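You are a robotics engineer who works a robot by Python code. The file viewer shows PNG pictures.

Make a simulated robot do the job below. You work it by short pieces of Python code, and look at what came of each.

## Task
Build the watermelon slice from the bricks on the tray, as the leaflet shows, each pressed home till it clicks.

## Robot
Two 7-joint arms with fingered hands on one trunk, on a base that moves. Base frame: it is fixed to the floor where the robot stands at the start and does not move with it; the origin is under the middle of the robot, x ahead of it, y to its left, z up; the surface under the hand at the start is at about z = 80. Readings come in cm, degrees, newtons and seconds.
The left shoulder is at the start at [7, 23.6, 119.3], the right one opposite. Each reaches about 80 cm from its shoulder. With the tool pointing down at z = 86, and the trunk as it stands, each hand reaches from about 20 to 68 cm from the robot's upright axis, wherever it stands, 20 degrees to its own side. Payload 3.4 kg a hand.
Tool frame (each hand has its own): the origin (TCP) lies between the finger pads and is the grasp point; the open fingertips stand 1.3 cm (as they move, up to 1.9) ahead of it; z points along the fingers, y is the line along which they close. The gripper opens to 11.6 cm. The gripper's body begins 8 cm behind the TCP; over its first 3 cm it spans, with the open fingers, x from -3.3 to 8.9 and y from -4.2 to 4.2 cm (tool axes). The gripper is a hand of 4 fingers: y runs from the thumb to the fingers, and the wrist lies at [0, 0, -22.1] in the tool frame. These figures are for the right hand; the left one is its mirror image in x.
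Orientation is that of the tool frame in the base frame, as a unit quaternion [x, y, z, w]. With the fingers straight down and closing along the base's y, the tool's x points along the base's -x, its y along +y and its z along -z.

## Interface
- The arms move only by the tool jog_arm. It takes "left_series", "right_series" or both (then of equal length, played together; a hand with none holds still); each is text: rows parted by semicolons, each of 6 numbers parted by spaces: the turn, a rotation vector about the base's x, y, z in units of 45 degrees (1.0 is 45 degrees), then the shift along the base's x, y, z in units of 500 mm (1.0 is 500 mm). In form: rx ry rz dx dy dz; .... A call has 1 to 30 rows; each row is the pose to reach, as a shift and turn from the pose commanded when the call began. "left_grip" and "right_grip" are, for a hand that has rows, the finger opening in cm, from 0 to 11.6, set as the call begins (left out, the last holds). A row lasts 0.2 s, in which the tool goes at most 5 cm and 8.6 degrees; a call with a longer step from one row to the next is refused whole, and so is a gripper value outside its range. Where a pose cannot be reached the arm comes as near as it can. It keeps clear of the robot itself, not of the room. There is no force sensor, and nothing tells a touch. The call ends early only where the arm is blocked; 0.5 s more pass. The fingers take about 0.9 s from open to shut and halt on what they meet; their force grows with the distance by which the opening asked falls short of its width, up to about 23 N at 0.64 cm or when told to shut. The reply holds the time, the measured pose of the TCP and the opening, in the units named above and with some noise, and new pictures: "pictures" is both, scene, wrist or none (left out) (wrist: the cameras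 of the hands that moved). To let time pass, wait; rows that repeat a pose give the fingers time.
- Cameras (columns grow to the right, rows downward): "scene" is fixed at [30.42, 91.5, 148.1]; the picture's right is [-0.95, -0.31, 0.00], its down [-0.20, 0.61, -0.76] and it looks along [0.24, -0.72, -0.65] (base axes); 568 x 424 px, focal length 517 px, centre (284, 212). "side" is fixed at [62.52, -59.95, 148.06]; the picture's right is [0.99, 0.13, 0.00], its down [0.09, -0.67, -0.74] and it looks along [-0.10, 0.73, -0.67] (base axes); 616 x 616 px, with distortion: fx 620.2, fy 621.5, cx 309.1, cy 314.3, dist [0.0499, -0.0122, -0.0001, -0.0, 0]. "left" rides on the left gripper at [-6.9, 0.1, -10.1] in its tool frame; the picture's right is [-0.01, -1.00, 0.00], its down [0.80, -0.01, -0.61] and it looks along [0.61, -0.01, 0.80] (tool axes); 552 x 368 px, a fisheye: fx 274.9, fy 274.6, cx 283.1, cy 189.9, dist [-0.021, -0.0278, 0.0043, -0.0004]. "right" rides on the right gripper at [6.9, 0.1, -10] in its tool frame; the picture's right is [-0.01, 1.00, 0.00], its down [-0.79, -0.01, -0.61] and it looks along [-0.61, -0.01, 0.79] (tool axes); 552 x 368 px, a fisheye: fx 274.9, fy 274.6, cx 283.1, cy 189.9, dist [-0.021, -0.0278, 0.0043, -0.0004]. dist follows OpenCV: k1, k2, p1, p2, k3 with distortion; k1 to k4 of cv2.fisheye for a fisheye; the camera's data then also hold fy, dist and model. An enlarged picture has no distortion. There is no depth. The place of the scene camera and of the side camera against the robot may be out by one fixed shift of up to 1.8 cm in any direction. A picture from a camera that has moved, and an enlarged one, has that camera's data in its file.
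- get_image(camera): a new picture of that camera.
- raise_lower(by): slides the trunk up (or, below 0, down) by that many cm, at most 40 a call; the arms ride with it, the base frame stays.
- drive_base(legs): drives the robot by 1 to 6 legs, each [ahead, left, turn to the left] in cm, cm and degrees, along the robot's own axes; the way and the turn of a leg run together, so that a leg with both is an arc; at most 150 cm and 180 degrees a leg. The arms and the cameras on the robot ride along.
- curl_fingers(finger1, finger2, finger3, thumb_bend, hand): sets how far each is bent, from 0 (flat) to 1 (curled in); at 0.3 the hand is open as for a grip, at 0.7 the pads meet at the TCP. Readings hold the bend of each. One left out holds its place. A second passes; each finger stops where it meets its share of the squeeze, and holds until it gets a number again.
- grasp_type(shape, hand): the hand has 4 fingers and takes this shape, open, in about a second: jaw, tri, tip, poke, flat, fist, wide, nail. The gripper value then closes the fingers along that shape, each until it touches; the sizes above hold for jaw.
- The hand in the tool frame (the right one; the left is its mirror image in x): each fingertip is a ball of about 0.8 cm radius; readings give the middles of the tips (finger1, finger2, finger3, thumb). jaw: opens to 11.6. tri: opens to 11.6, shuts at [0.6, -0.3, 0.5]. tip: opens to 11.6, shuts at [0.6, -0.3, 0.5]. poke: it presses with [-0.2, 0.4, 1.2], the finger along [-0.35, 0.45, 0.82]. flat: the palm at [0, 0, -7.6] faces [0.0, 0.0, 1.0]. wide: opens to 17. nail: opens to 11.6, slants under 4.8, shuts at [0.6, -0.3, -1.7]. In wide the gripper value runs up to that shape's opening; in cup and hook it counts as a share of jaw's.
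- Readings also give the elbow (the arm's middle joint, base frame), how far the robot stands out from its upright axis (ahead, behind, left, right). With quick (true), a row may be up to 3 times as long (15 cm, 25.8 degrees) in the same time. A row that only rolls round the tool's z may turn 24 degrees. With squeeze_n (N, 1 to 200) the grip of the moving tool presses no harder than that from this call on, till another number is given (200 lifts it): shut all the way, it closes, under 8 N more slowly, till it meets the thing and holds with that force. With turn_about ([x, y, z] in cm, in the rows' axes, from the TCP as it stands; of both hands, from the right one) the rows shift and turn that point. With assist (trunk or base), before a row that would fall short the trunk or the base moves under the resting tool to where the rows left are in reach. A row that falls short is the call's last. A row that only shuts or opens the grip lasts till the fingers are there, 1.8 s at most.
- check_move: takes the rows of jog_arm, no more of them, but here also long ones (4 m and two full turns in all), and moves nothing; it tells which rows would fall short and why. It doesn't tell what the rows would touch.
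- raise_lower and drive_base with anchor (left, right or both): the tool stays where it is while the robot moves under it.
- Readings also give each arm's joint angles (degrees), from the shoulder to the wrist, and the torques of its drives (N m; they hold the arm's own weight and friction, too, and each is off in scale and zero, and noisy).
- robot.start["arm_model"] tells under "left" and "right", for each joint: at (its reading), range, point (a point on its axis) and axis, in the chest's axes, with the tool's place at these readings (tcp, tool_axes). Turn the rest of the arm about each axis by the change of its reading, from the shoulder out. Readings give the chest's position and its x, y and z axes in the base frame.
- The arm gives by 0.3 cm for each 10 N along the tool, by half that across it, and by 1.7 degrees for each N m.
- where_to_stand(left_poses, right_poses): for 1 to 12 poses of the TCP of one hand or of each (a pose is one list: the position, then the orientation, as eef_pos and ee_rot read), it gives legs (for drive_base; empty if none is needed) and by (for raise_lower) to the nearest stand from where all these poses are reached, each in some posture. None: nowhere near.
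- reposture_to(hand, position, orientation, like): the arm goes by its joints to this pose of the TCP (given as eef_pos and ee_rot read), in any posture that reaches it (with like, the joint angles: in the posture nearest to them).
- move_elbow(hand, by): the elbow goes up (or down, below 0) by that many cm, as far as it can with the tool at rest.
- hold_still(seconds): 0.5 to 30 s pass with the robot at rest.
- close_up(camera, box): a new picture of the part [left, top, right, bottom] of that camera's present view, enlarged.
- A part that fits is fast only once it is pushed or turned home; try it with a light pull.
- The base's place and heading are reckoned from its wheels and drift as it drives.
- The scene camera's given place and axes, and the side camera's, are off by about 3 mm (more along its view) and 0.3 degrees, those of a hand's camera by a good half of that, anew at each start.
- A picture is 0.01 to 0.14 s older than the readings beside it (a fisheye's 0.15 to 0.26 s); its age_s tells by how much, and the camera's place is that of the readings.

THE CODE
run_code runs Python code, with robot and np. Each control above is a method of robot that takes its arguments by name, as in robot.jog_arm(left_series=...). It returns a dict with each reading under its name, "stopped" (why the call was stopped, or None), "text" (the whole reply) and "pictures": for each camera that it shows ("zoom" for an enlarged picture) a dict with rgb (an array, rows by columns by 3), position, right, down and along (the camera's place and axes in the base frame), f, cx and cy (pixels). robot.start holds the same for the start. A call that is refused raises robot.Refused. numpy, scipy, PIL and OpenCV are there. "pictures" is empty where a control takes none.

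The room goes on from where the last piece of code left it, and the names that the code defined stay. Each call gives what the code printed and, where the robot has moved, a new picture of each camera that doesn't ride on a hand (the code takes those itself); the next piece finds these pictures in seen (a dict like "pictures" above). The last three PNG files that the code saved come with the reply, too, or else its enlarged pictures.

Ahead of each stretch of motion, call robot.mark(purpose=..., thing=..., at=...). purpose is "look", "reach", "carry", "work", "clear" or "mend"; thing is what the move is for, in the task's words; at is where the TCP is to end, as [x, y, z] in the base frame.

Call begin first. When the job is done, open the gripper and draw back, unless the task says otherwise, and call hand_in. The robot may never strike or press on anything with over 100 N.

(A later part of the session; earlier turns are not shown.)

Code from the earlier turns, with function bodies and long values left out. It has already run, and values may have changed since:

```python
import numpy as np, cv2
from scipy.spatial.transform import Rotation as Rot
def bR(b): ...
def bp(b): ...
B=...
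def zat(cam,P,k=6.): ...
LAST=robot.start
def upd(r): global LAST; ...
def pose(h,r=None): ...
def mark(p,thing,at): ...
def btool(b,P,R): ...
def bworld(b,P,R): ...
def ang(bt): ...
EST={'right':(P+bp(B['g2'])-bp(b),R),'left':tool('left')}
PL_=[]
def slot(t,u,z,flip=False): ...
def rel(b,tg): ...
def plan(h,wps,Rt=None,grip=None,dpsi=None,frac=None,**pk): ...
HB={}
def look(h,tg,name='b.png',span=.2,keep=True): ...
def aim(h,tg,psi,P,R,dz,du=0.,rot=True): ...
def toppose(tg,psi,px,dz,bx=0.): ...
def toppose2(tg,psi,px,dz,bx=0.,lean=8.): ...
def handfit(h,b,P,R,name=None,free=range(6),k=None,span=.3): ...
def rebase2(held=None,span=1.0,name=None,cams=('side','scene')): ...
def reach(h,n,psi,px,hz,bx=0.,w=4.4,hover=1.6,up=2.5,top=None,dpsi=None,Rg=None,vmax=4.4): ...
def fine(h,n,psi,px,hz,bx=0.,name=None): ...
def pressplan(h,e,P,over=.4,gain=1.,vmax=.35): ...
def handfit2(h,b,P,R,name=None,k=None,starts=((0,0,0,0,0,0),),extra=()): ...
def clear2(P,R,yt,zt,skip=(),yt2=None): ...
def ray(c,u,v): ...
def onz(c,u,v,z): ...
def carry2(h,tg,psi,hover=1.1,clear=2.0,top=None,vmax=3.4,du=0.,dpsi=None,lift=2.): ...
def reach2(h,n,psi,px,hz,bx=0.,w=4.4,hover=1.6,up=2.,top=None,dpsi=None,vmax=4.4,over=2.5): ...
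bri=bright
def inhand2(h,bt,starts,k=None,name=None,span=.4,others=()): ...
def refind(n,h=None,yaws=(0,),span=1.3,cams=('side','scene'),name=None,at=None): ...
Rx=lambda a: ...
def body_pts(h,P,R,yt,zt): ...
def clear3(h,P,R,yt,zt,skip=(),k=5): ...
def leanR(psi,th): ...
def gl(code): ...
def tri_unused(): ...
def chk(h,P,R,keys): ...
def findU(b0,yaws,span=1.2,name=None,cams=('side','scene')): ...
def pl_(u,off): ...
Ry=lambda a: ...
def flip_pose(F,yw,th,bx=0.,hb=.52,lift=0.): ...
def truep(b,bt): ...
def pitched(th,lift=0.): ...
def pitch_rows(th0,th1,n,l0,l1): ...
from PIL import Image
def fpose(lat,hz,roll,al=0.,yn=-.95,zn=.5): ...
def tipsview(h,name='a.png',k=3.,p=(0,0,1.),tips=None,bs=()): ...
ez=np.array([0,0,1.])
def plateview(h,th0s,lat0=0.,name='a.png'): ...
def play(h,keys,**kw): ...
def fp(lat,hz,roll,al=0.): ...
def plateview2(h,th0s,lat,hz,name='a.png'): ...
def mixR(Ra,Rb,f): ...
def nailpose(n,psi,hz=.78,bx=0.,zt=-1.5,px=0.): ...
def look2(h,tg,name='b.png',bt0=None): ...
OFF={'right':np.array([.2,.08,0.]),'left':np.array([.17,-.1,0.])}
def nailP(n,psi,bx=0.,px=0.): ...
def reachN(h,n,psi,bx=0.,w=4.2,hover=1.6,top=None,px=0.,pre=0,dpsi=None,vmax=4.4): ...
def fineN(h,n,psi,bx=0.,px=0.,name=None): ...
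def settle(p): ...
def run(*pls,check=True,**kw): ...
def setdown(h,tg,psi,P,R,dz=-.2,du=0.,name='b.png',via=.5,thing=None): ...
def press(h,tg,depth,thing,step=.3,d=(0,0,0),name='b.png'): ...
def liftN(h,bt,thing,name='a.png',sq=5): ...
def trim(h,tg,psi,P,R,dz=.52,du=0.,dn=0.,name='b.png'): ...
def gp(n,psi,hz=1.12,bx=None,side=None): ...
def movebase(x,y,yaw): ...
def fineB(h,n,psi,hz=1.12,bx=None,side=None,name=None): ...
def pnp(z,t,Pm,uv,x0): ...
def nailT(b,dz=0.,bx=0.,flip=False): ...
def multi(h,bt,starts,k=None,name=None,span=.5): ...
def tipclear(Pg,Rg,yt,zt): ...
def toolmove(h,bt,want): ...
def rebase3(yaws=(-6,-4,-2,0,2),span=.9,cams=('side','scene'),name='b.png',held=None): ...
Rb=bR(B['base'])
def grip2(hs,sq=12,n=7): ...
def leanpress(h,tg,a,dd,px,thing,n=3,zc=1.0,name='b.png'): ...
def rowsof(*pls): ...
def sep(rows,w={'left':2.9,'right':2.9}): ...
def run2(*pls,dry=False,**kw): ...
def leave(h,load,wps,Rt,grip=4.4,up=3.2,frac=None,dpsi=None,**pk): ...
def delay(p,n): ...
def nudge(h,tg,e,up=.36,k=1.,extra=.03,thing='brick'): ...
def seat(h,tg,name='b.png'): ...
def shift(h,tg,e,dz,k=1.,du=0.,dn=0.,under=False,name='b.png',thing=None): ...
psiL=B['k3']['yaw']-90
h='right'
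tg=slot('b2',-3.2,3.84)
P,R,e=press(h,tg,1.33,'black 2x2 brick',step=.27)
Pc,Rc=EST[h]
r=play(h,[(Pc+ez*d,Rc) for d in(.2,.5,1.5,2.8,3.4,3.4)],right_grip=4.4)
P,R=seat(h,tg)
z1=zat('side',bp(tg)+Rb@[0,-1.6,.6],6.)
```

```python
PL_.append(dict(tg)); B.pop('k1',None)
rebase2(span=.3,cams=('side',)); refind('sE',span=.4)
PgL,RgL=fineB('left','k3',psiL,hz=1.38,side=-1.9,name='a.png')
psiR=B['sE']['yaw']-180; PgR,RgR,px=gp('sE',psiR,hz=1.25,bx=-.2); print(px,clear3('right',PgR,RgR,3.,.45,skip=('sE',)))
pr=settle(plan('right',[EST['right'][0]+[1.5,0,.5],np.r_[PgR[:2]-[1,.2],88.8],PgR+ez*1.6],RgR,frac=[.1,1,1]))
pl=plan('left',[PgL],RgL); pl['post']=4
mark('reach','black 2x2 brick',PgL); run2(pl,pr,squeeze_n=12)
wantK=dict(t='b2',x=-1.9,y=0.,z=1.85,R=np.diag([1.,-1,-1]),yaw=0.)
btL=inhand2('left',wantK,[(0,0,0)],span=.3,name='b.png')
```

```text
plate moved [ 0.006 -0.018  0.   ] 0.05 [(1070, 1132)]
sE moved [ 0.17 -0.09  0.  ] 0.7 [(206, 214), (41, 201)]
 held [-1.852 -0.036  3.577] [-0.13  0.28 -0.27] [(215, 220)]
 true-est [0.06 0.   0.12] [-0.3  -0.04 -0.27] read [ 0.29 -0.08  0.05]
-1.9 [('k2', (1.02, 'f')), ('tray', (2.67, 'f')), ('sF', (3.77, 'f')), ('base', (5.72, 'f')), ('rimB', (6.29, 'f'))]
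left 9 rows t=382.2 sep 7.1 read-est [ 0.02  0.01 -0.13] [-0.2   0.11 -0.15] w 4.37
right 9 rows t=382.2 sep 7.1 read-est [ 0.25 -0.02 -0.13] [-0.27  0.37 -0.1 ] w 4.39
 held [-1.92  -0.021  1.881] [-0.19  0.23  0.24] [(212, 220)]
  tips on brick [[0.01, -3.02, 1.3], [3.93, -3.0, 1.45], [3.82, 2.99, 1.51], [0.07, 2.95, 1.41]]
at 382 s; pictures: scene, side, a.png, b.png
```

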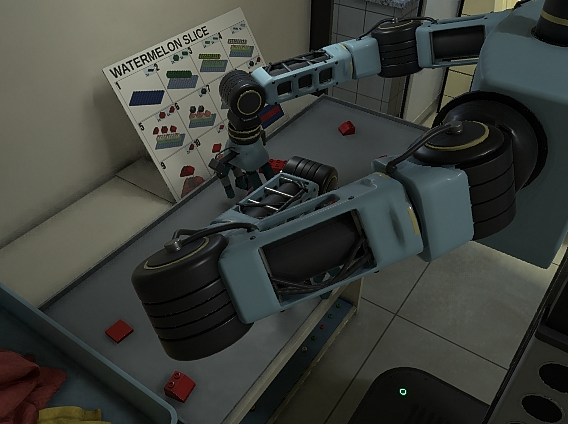

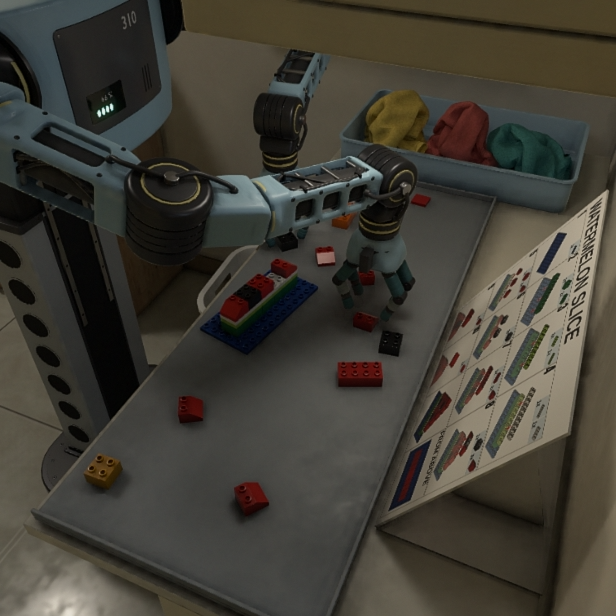

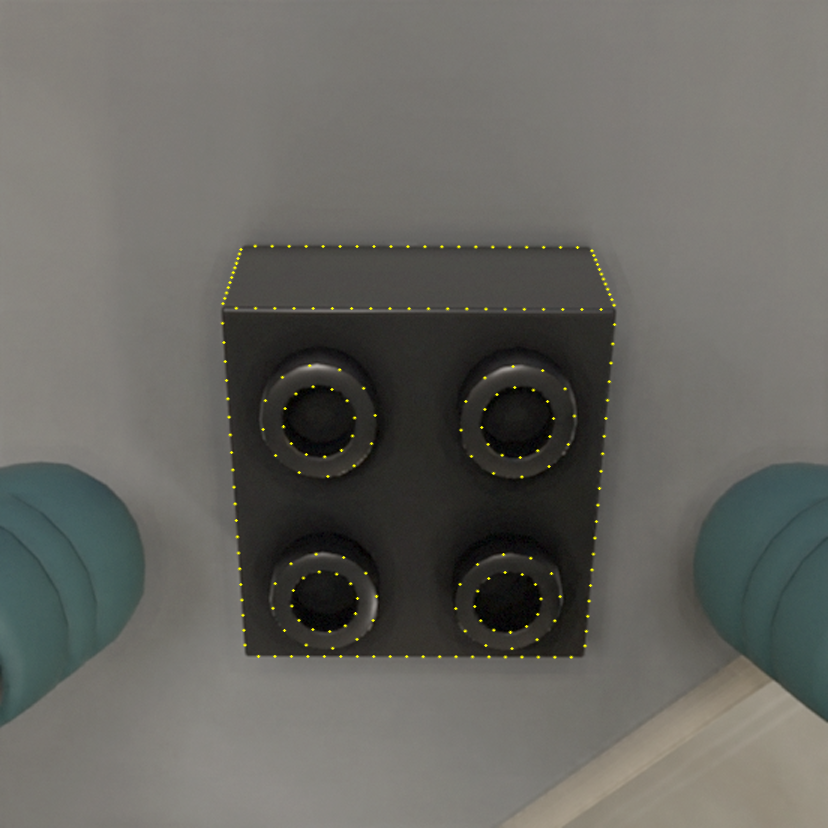

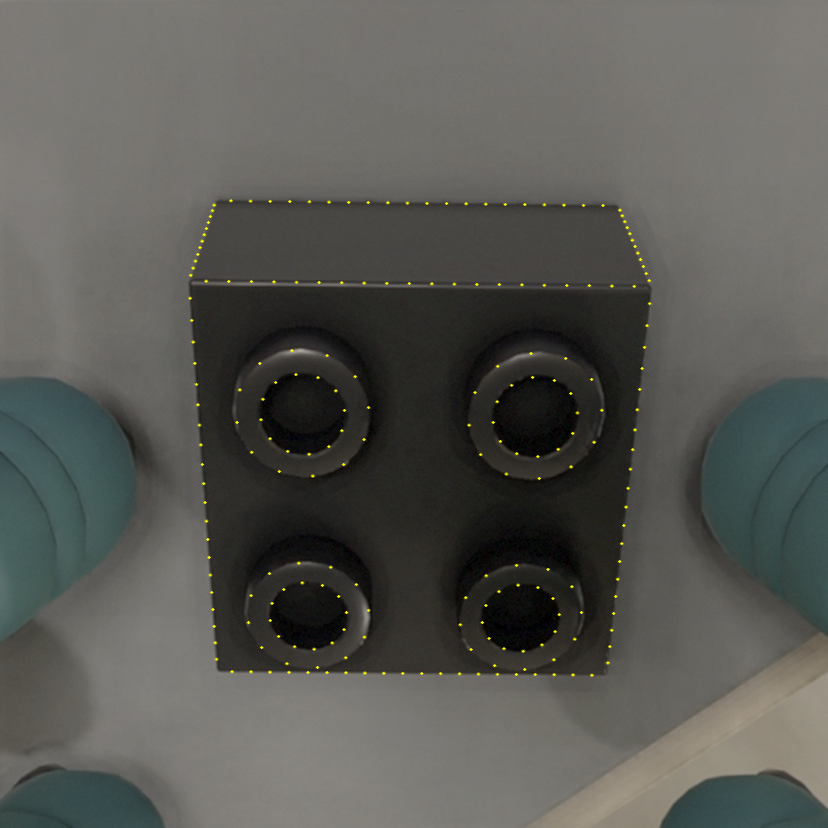

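```python
r=upd(robot.curl_fingers(finger1=.8,thumb_bend=.8,finger2=.52,hand='left')); print(r['time_s'],r['left_fingertips'],r['left_bend'])
PgR,RgR=fineB('right','sE',psiR,hz=1.27,bx=-.3,name='a.png')
mark('reach','red slope',PgR); run2(settle(plan('right',[PgR],RgR,nmin=3)))
wantR=dict(t='slope',x=-1.6,y=0.,z=1.77,R=np.diag([1.,-1,-1]),yaw=0.)
btR=inhand2('right',wantR,[(0,0,0)],span=.3,name='a.png'); print(LAST['left_fingertips'])
t=LAST['left_fingertips']; btL=inhand2('left',dict(btL,y=(t[0][1]+t[3][1])/2),[(0,0,0),(0,0,0,5,0,0)],span=.4,name='b.png')
```

```text
383.1 [[-1.93, 2.6, 0.34], [1.88, 3.44, 0.41], [1.91, -3.0, 0.37], [-1.73, -1.75, 0.34]] [0.58, 0.52, 0.55, 0.63]
 held [-1.779  0.024  3.252] [-0.47 -0.14  0.02] [(173, 176)]
 true-est [ 0.02  0.07 -0.09] [0.29 0.39 0.02] read [ 0.25 -0.02 -0.13]
right 4 rows t=384.1 sep 11.2 read-est [ 0.17 -0.03  0.06] [-0.2   0.28  0.01] w 4.39
 held [-1.642 -0.04   2.03 ] [-0.59 -0.06 -0.08] [(169, 172)]
  tips on brick [[3.51, -3.0, 1.52], [-0.21, -3.14, 1.54], [-0.28, 3.08, 1.62], [3.53, 2.88, 1.73]]
[[-1.84, 2.74, 0.4], [1.88, 3.44, 0.41], [1.91, -3.0, 0.37], [-1.94, -1.52, 0.4]]
 held [-1.864  0.463  1.79 ] [3.5  0.52 1.85] [(201, 203)]
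  tips on brick [[0.11, -2.19, 1.53], [3.85, -2.77, 1.52], [3.67, 3.66, 1.17], [-0.13, 2.06, 1.27]]
at 384 s; pictures: scene, side, a.png, b.png
```

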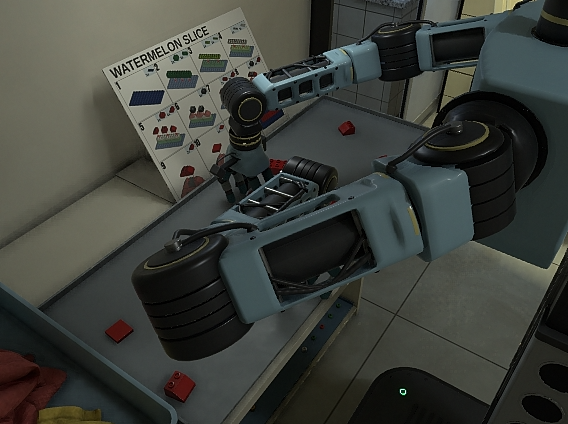

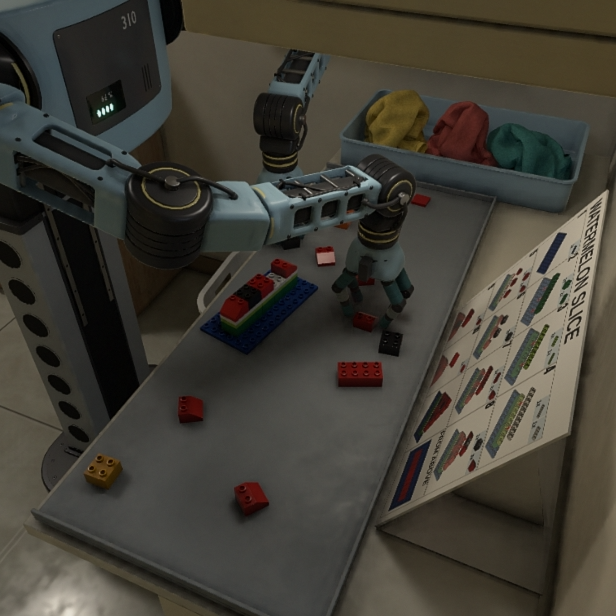

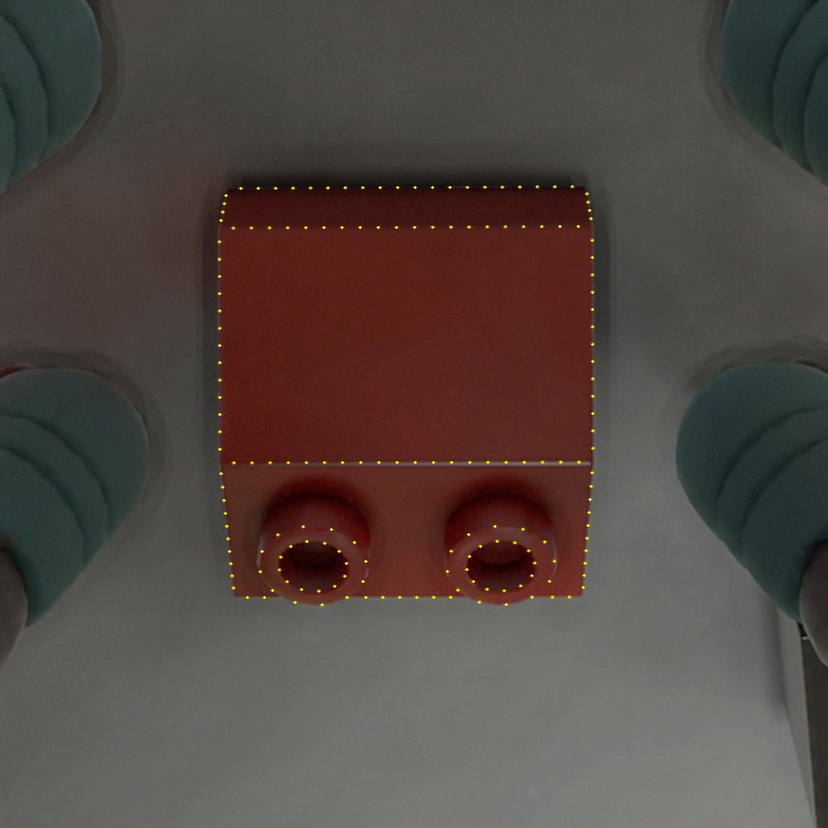

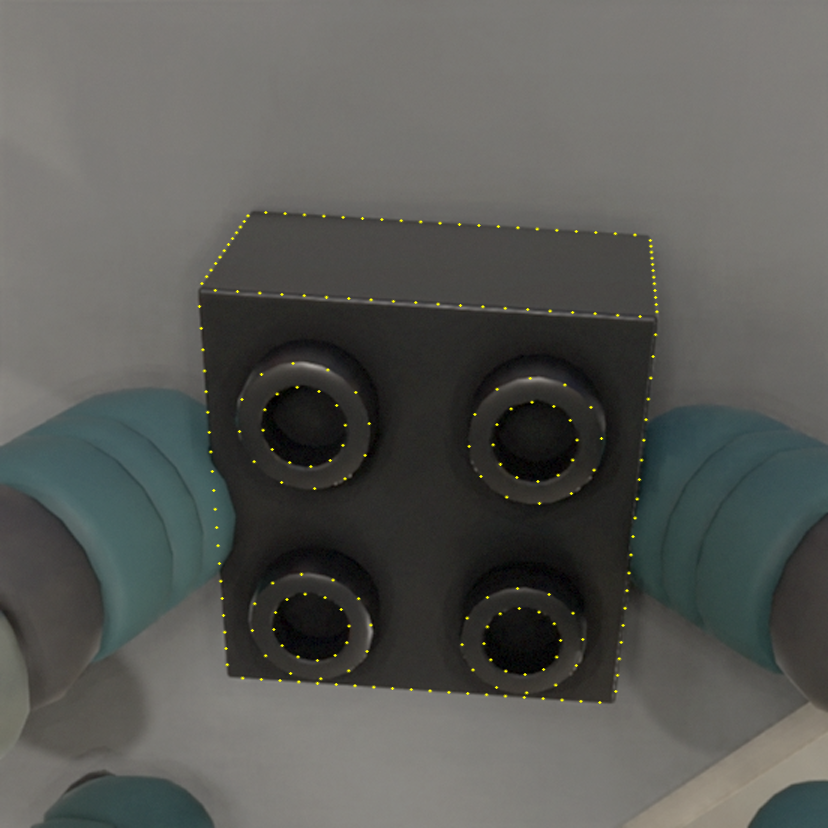

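```python
print([k for k in LAST if 'elbow' in k],LAST['left_elbow'],LAST['right_elbow'])
def segd(p,a,b):
    t=np.clip((p-a)@(b-a)/((b-a)@(b-a)),0,1); return np.linalg.norm(p-a-t*(b-a))
def armsep(h,P,R):
    o='left' if h=='right' else 'right'; Po,Ro=EST[o]; a=np.array(LAST[o+'_elbow']); b=Po+Ro@[0,0,-22.1]
    return round(min(segd(p,a,b)-r_-5.5 for p,r_,_ in body_pts(h,P,R,3.,.5)),1)
HB['left']=btL; tgL=slot('b2',3.2,3.84); psi=B['base']['yaw']-180
pl=settle(carry2('left',tgL,psi,hover=2.3,clear=.8,vmax=3.6)); print(armsep('left',*pl['end']))
P_,R_=EST['right']; pr=plan('right',[P_-ez*.3+R_@[-.04,-.04,0]],R_); pr['post']=7
rows=run2(pl,pr,dry=True)
```

```text
['left_elbow', 'right_elbow'] [48.08, 63.29, 113.19] [39.43, -3.77, 109.71]
4.8
12 rows, sep [12.5, 12.9, 12.0, 11.2, 10.9, 9.8, 8.3, 7.4, 6.8, 6.0, 5.8, 5.8] every row is in reach
left fingertips at the last pose, as now bent (base frame): [[48.9, 16.1, 88.5], [51.2, 19.2, 88.5], [45.4, 22.0, 88.1], [45.2, 18.0, 88.3]]
right fingertips at the last pose, as now bent (base frame): [[66.8, 15.3, 82.1], [65.7, 11.6, 82.1], [59.8, 13.7, 82.1], [61.2, 17.2, 82.2]]
at 384 s; pictures: scene, side
```

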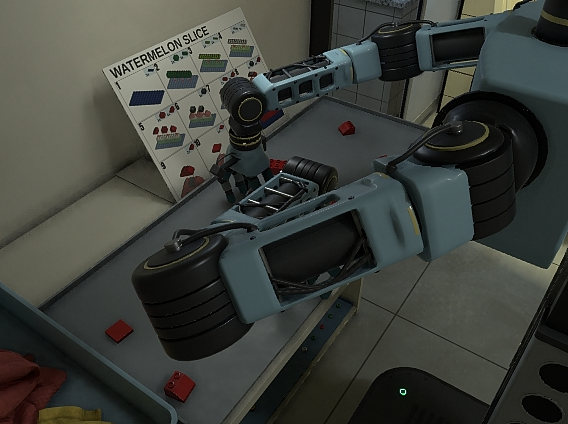

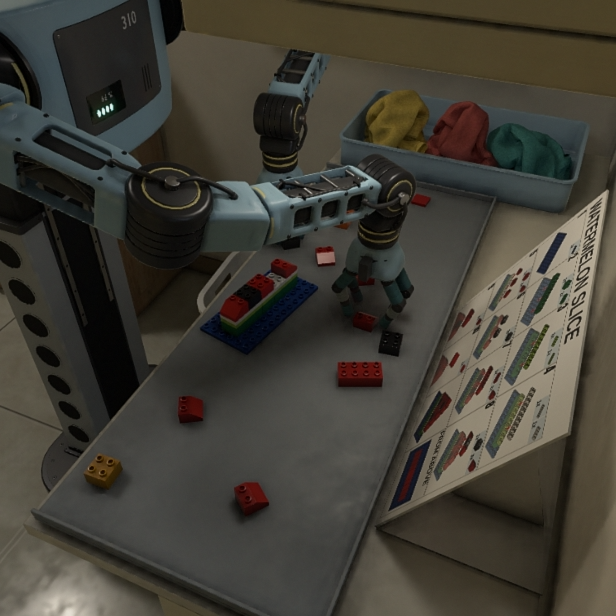

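```python
mark('carry','black 2x2 brick',pl['end'][0]); run2(pl,pr); h='left'; tg=tgL; print(LAST['left_fingertips'])
btR=inhand2('right',wantR,[(0,0,0)],span=.3)
P,R,e=look(h,tg); OFF[h]=pose(h)[0]-P
```

```text
left 12 rows t=386.6 sep 5.8 read-est [ 0.01 -0.15 -0.13] [0.14 0.08 0.08] w 2.77
right 12 rows t=386.6 sep 5.8 read-est [ 0.23 -0.08  0.12] [-0.2   0.28  0.01] w 4.39
[[-1.84, 2.74, 0.4], [1.88, 3.44, 0.41], [1.91, -3.0, 0.37], [-1.94, -1.52, 0.4]]
 held [-1.521 -0.004  1.585] [-0.37 -0.11  0.05] [(170, 172)]
  tips on brick [[3.39, -2.95, 1.09], [-0.33, -3.09, 1.1], [-0.4, 3.13, 1.16], [3.41, 2.93, 1.28]]
 held [-1.855  0.458  1.752] [3.64 1.74 1.71] [(173, 205)]
 seen-est [-0.16   0.111  0.19 ] [0.22 0.16 0.92] (918, 943, 0.33)
 off slot [0.047 0.179 2.522] [ 0.42 -1.33  1.1 ]
at 387 s; pictures: scene, side, b.png
```

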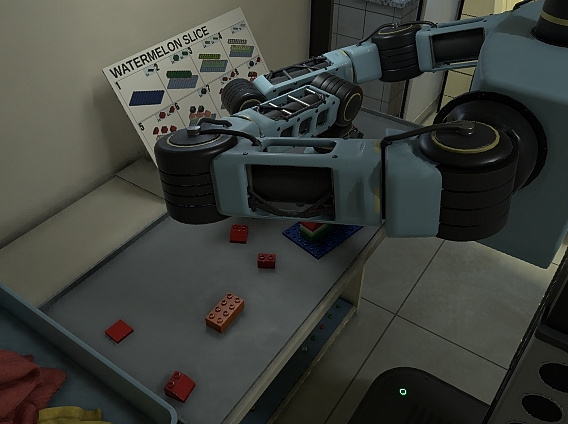

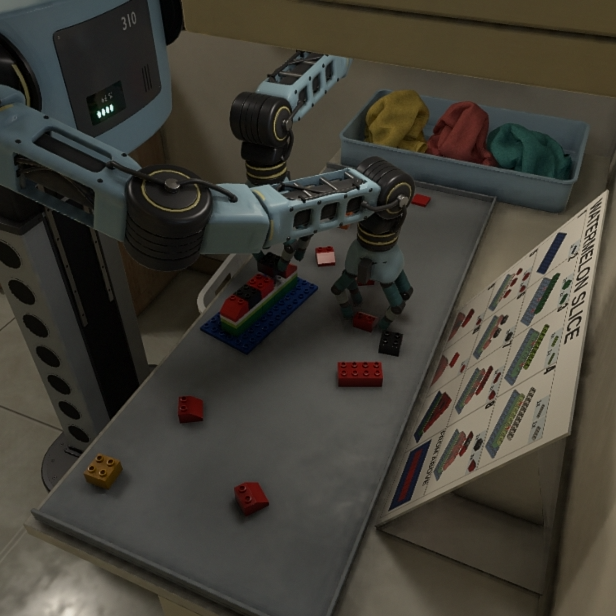

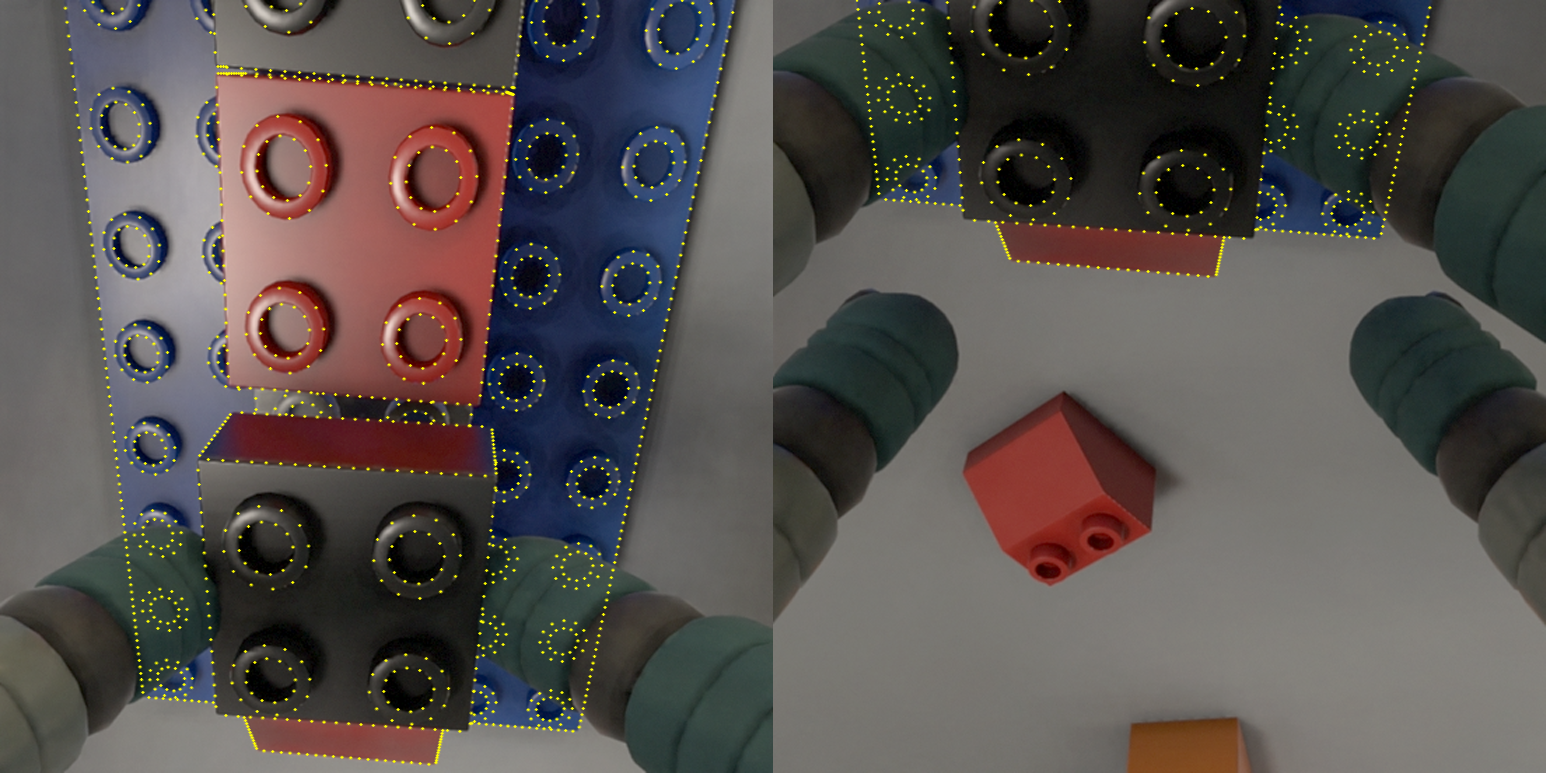

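```python
HB[h]=inhand2(h,btL,[(0,0,0),(0,0,-.03,0,1,0),(0,0,0,0,-1,0)],span=.15,name='a.png')
e=rel(bworld(HB[h],P,R),tg); print(e)
```

```text
held [-1.856  0.457  1.749] [3.67 1.75 1.65] [(177, 205)]
  tips on brick [[0.12, -2.19, 1.49], [3.86, -2.79, 1.41], [3.7, 3.64, 1.04], [-0.1, 2.06, 1.22]]
(array([0.047, 0.18 , 2.524]), array([ 0.45, -1.34,  1.15]))
at 387 s; pictures: a.png
```

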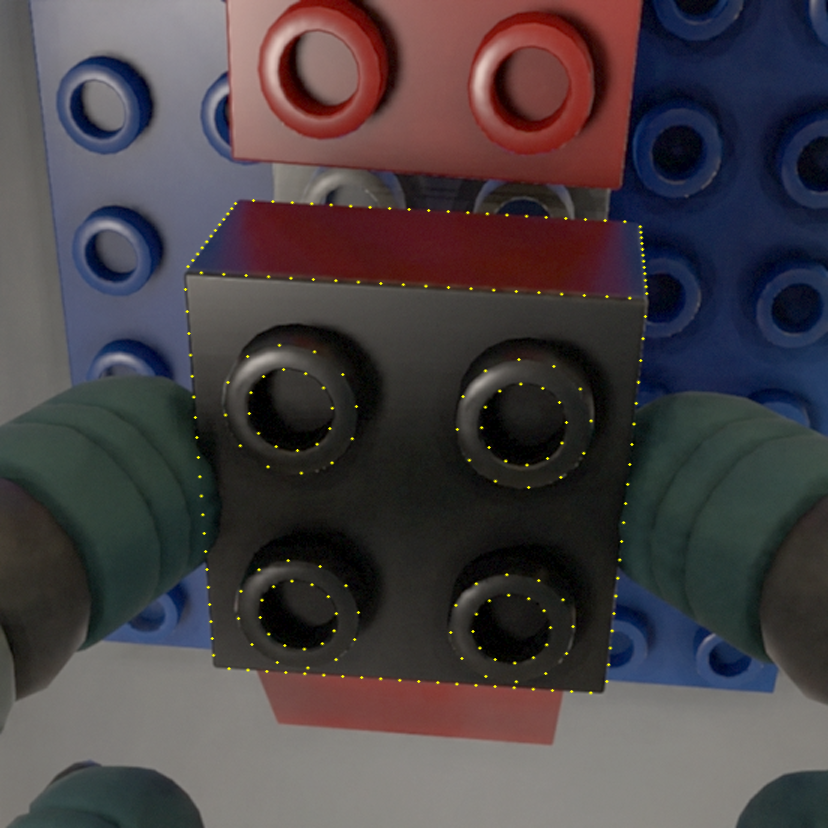

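```python
P,R,e=trim(h,tg,psi,P,R,dz=2.05)
```

```text
held [-1.87   0.463  1.746] [3.56 1.24 1.87] [(185, 205)]
 seen-est [ 0.025 -0.088 -0.166] [-0.14 -0.25 -0.13] (1058, 1078, 0.37)
 off slot [-0.095 -0.049  1.898] [-0.67  0.63 -1.28]
at 387 s; pictures: scene, side, b.png
```

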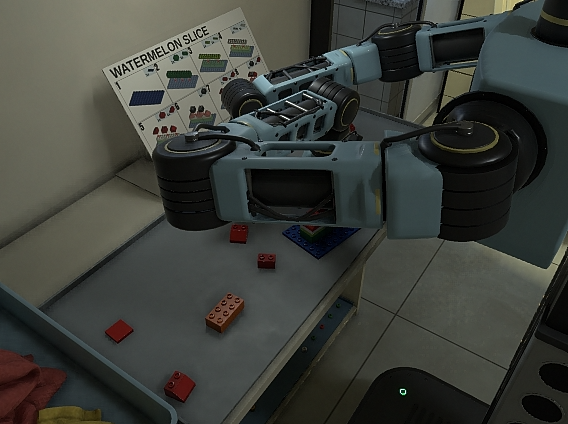

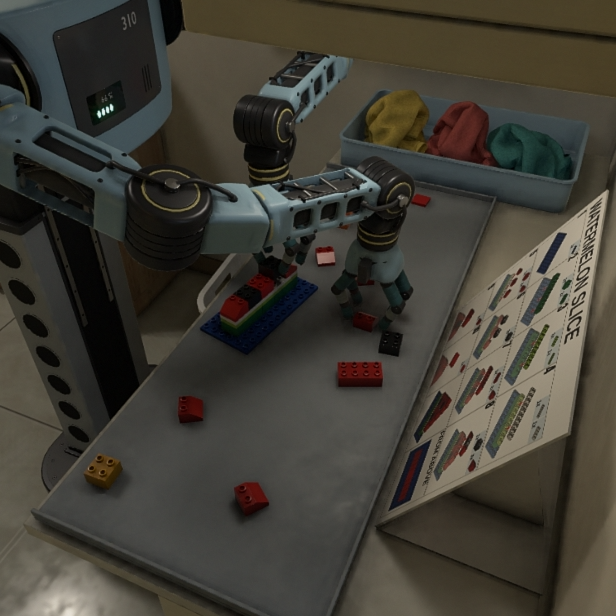

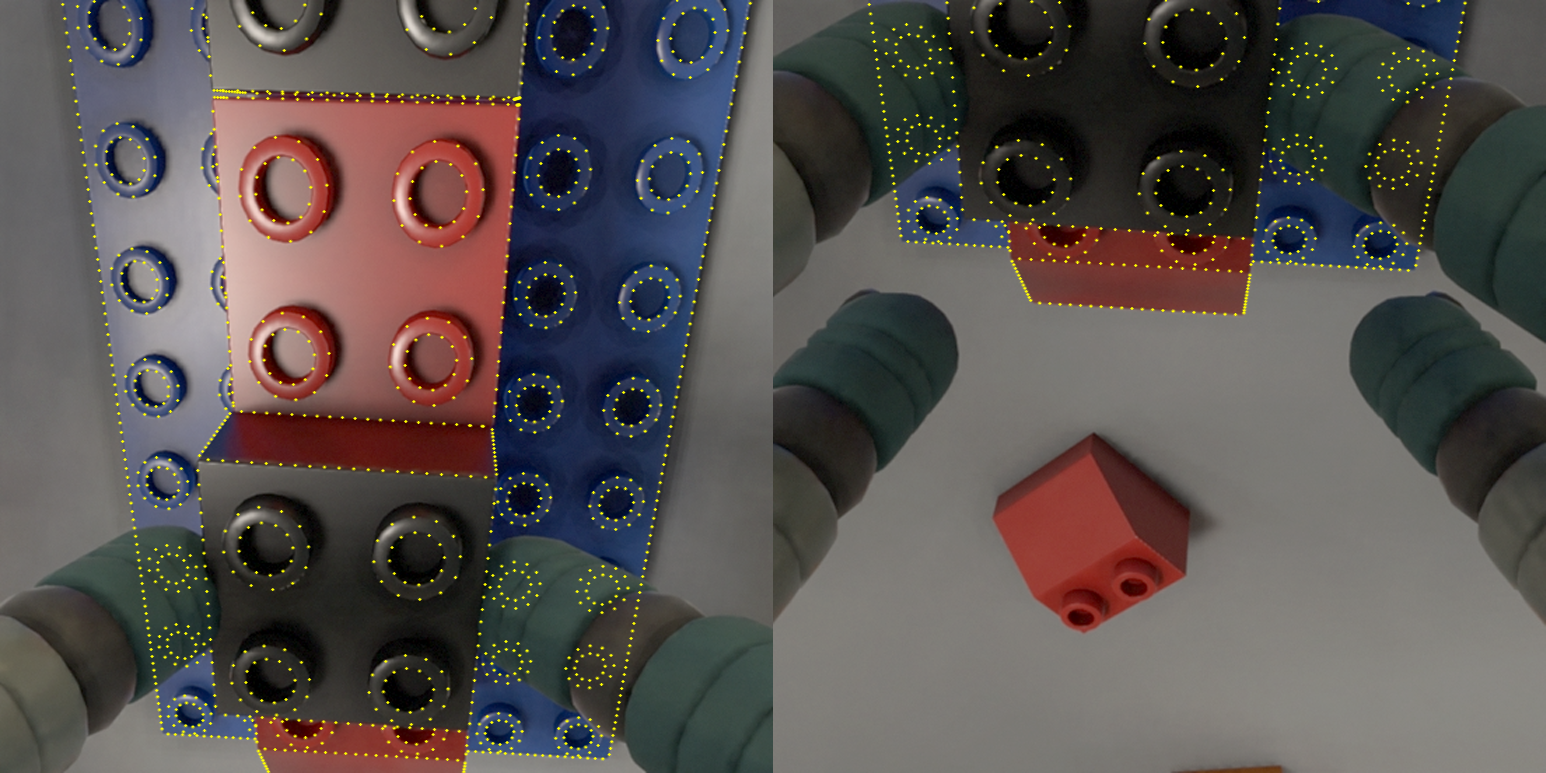

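```python
def shift(h,tg,e,dz,k=1.,du=0.,dn=0.,under=False,name='b.png',thing=None,rot=(0,0,0),hold=1):
    """from the commanded pose: cancels the measured offset (and the chosen share of the turns) and goes to height dz"""
    Pc,Rc=EST[h]; Rb=bR(B['base']); d=Rb@np.array([-e[0][0]*k+du,-e[0][1]*k+dn,0]); dzz=dz-e[0][2]; n=max(2,int(np.ceil(abs(dzz)/.3)))
    Q=Rot.from_rotvec(np.radians(Rb@(-e[1]*np.array(rot)))).as_matrix(); c=Pc+Rc@bp(HB[h]); d=d+(c+Q@(Pc-c)-Pc); Rn=Q@Rc
    if thing: mark('carry',thing,Pc+d+ez*dzz)
    play(h,[(Pc+d*min(1,(i+1)/max(1,n-1))+ez*dzz*(i+1)/n,Rn) for i in range(n)]+[(Pc+d+ez*dzz,Rn)]*hold)
    if under: return look2(h,tg,name=name)
    P,R,e=look(h,tg,name=name); OFF[h]=pose(h)[0]-P; return P,R,e
def settle(p,n=2):
    p['post']=n; return p
P,R,e=shift(h,tg,e,2.02,rot=(.7,.7,1))
```

```text
held [-1.886  0.449  1.731] [3.87 0.83 1.54] [(167, 205)]
 seen-est [ 0.123 -0.174 -0.334] [-0.34 -0.16 -0.34] (1063, 1098, 0.36)
 off slot [-0.056 -0.107  1.874] [0.1  0.83 0.1 ]
at 388 s; pictures: scene, side, b.png
```

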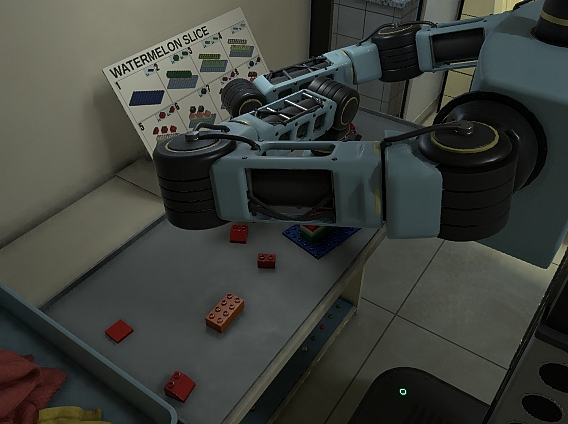

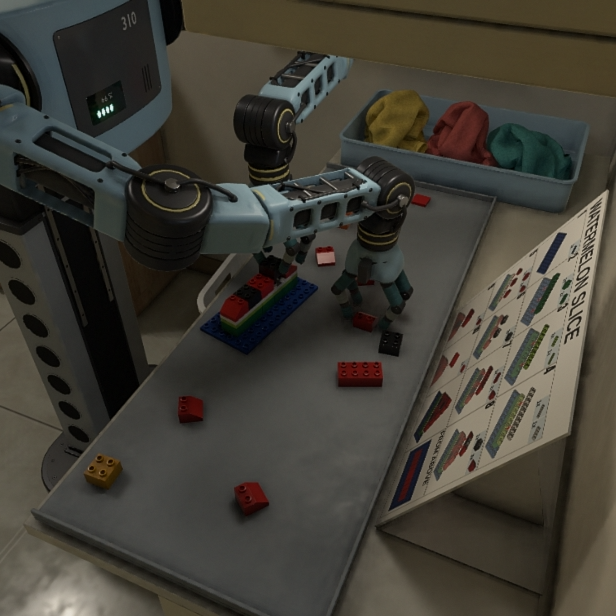

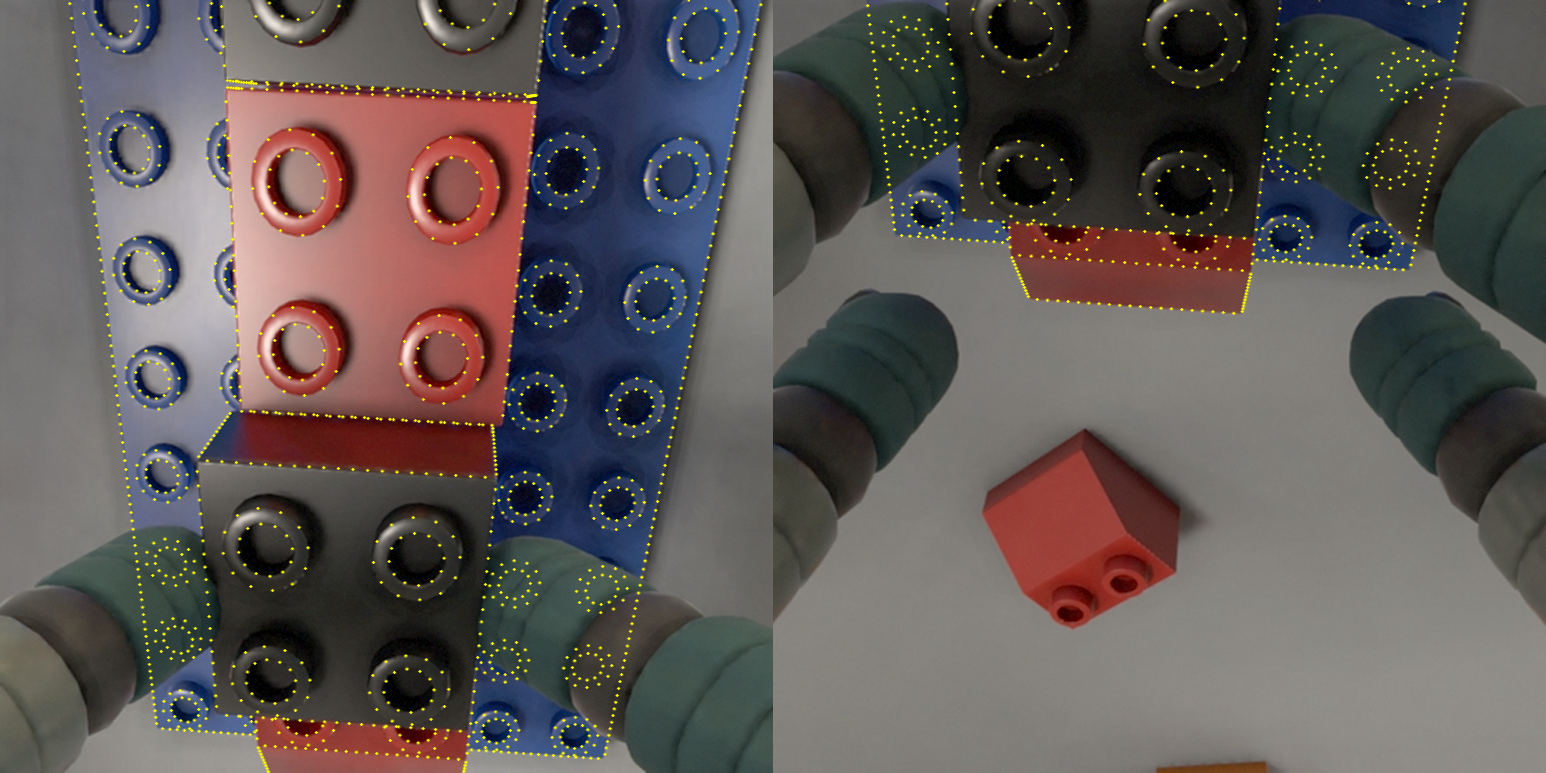

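```python
P,R,e=shift(h,tg,e,e[0][2],du=.015)
```

```text
held [-1.854  0.462  1.751] [3.58 1.73 1.78] [(179, 205)]
 seen-est [ 0.15  -0.177 -0.236] [-0.21 -0.15 -0.12] (1022, 1061, 0.34)
 off slot [ 0.062 -0.043  1.949] [-0.11 -0.19  0.11]
at 389 s; pictures: scene, side, b.png
```

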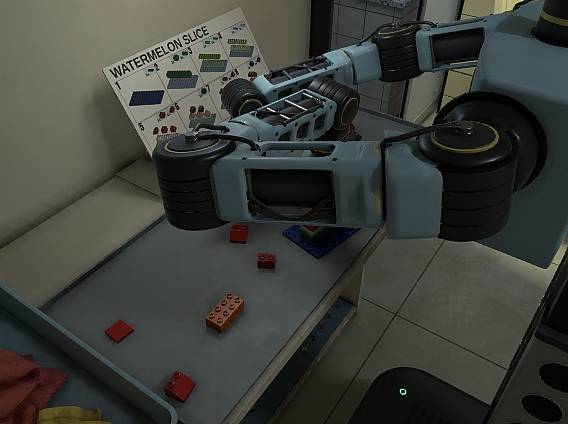

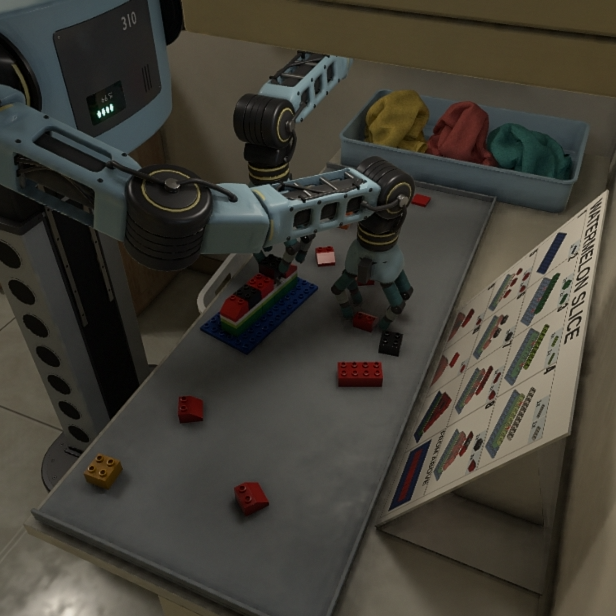

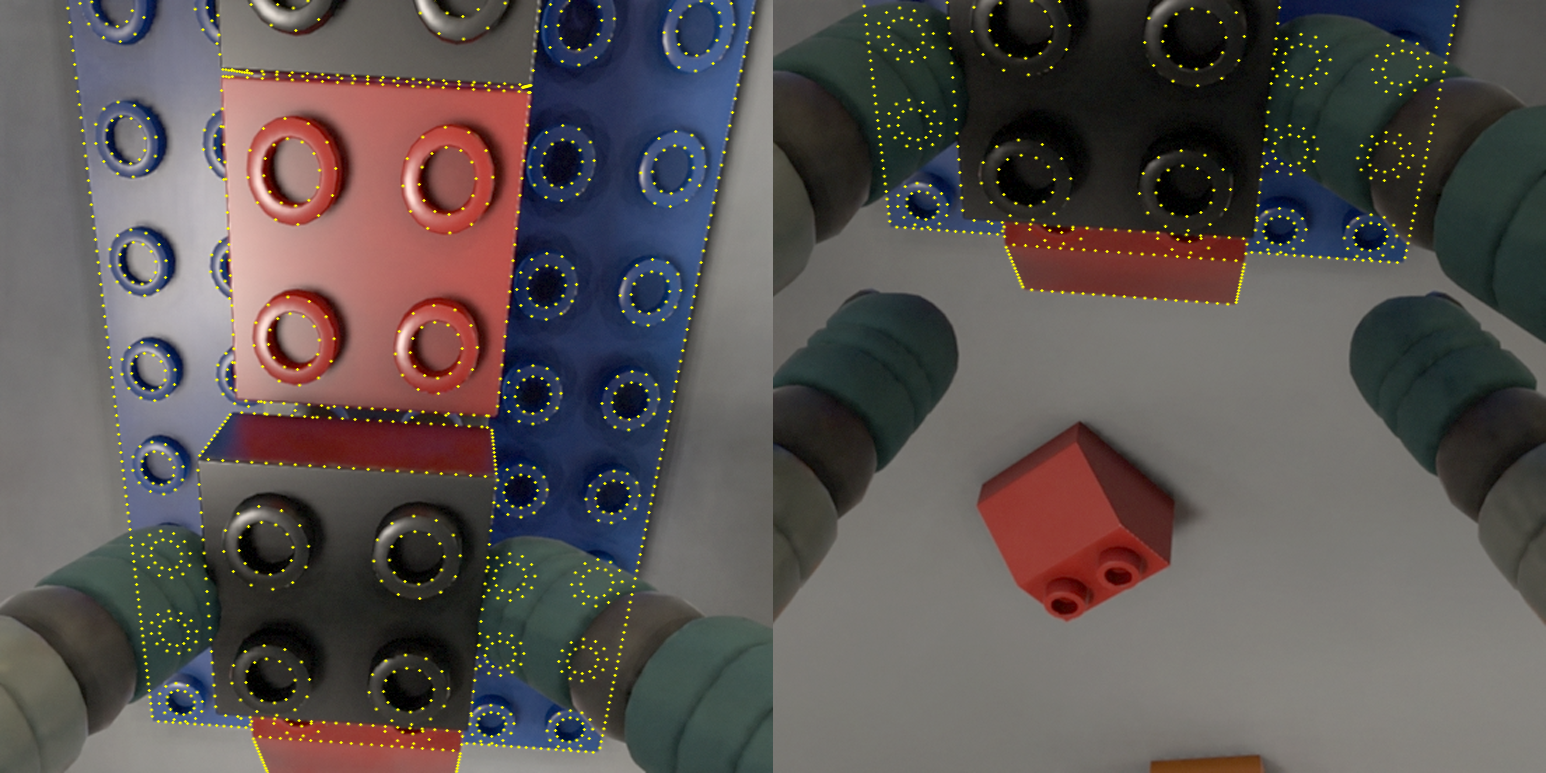

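```python
P,R,e=shift(h,tg,e,1.6,thing='black 2x2 brick')
```

```text
held [-1.843  0.466  1.761] [3.52 1.92 1.92] [(181, 205)]
 seen-est [ 0.108 -0.19  -0.142] [-0.19 -0.11 -0.11] (1101, 1129, 0.36)
 off slot [-0.019  0.027  1.682] [-0.13 -0.39 -0.02]
at 390 s; pictures: scene, side, b.png
```

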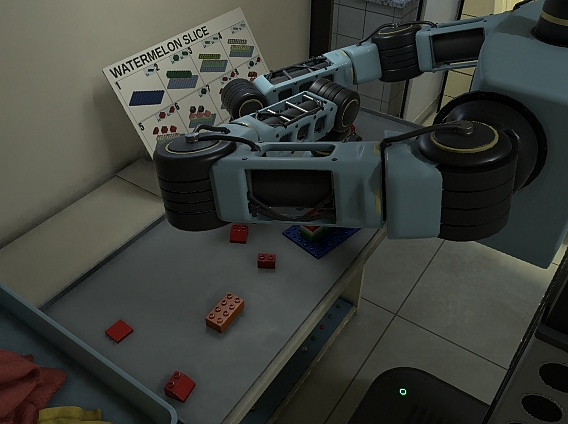

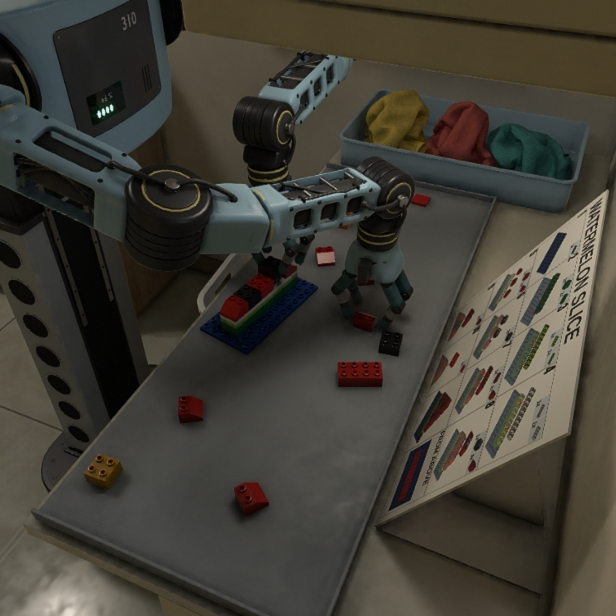

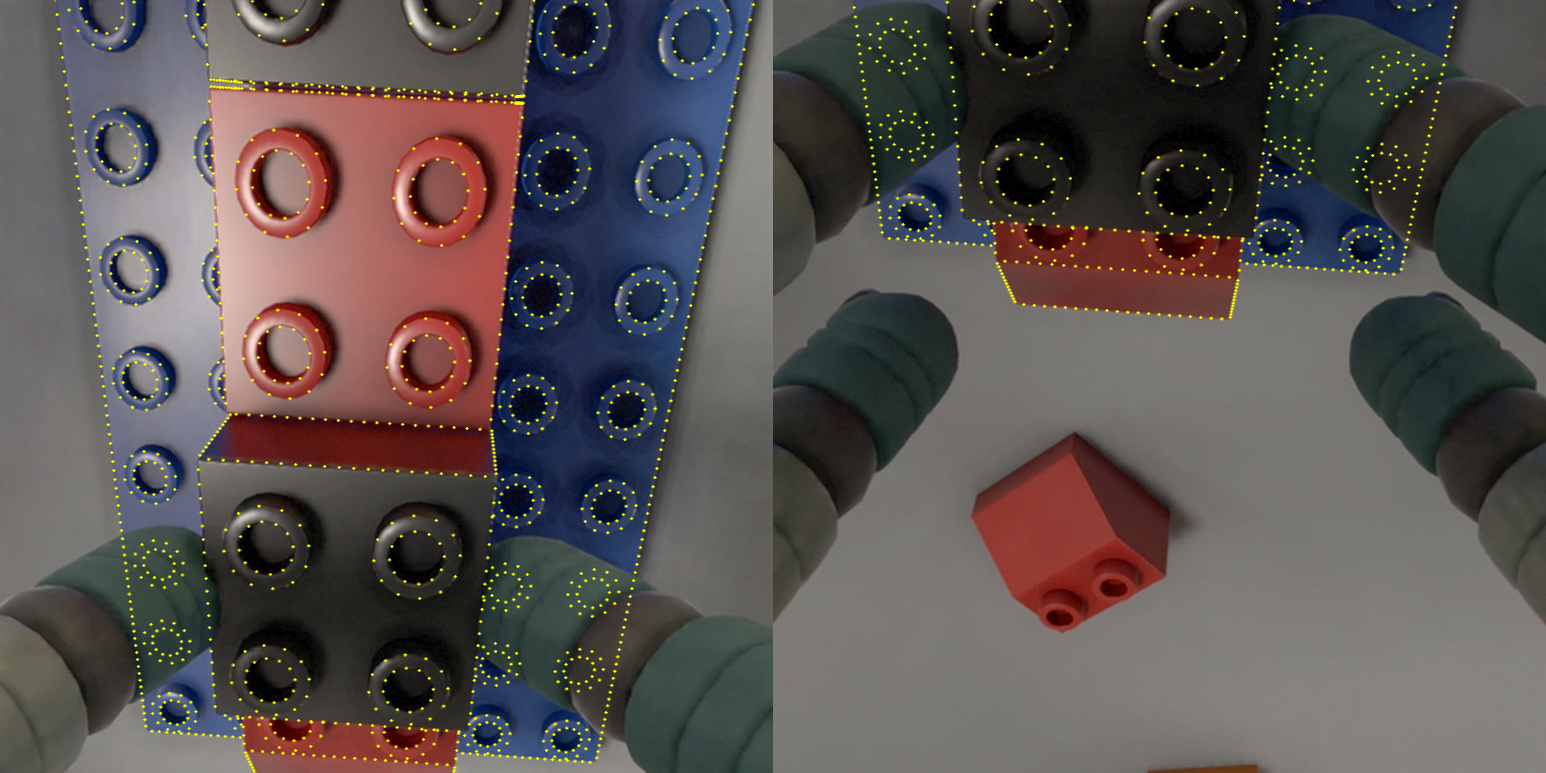

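```python
P,R,e=shift(h,tg,e,.52,k=.5)
```

```text
held [-1.865  0.466  1.748] [3.55 1.58 1.82] [(162, 182)]
 seen-est [ 0.046 -0.107 -0.112] [-0.22 -0.1  -0.11] (959, 987, 0.36)
 off slot [0.012 0.107 0.566] [-0.11 -0.01  0.08]
at 391 s; pictures: scene, side, b.png
```

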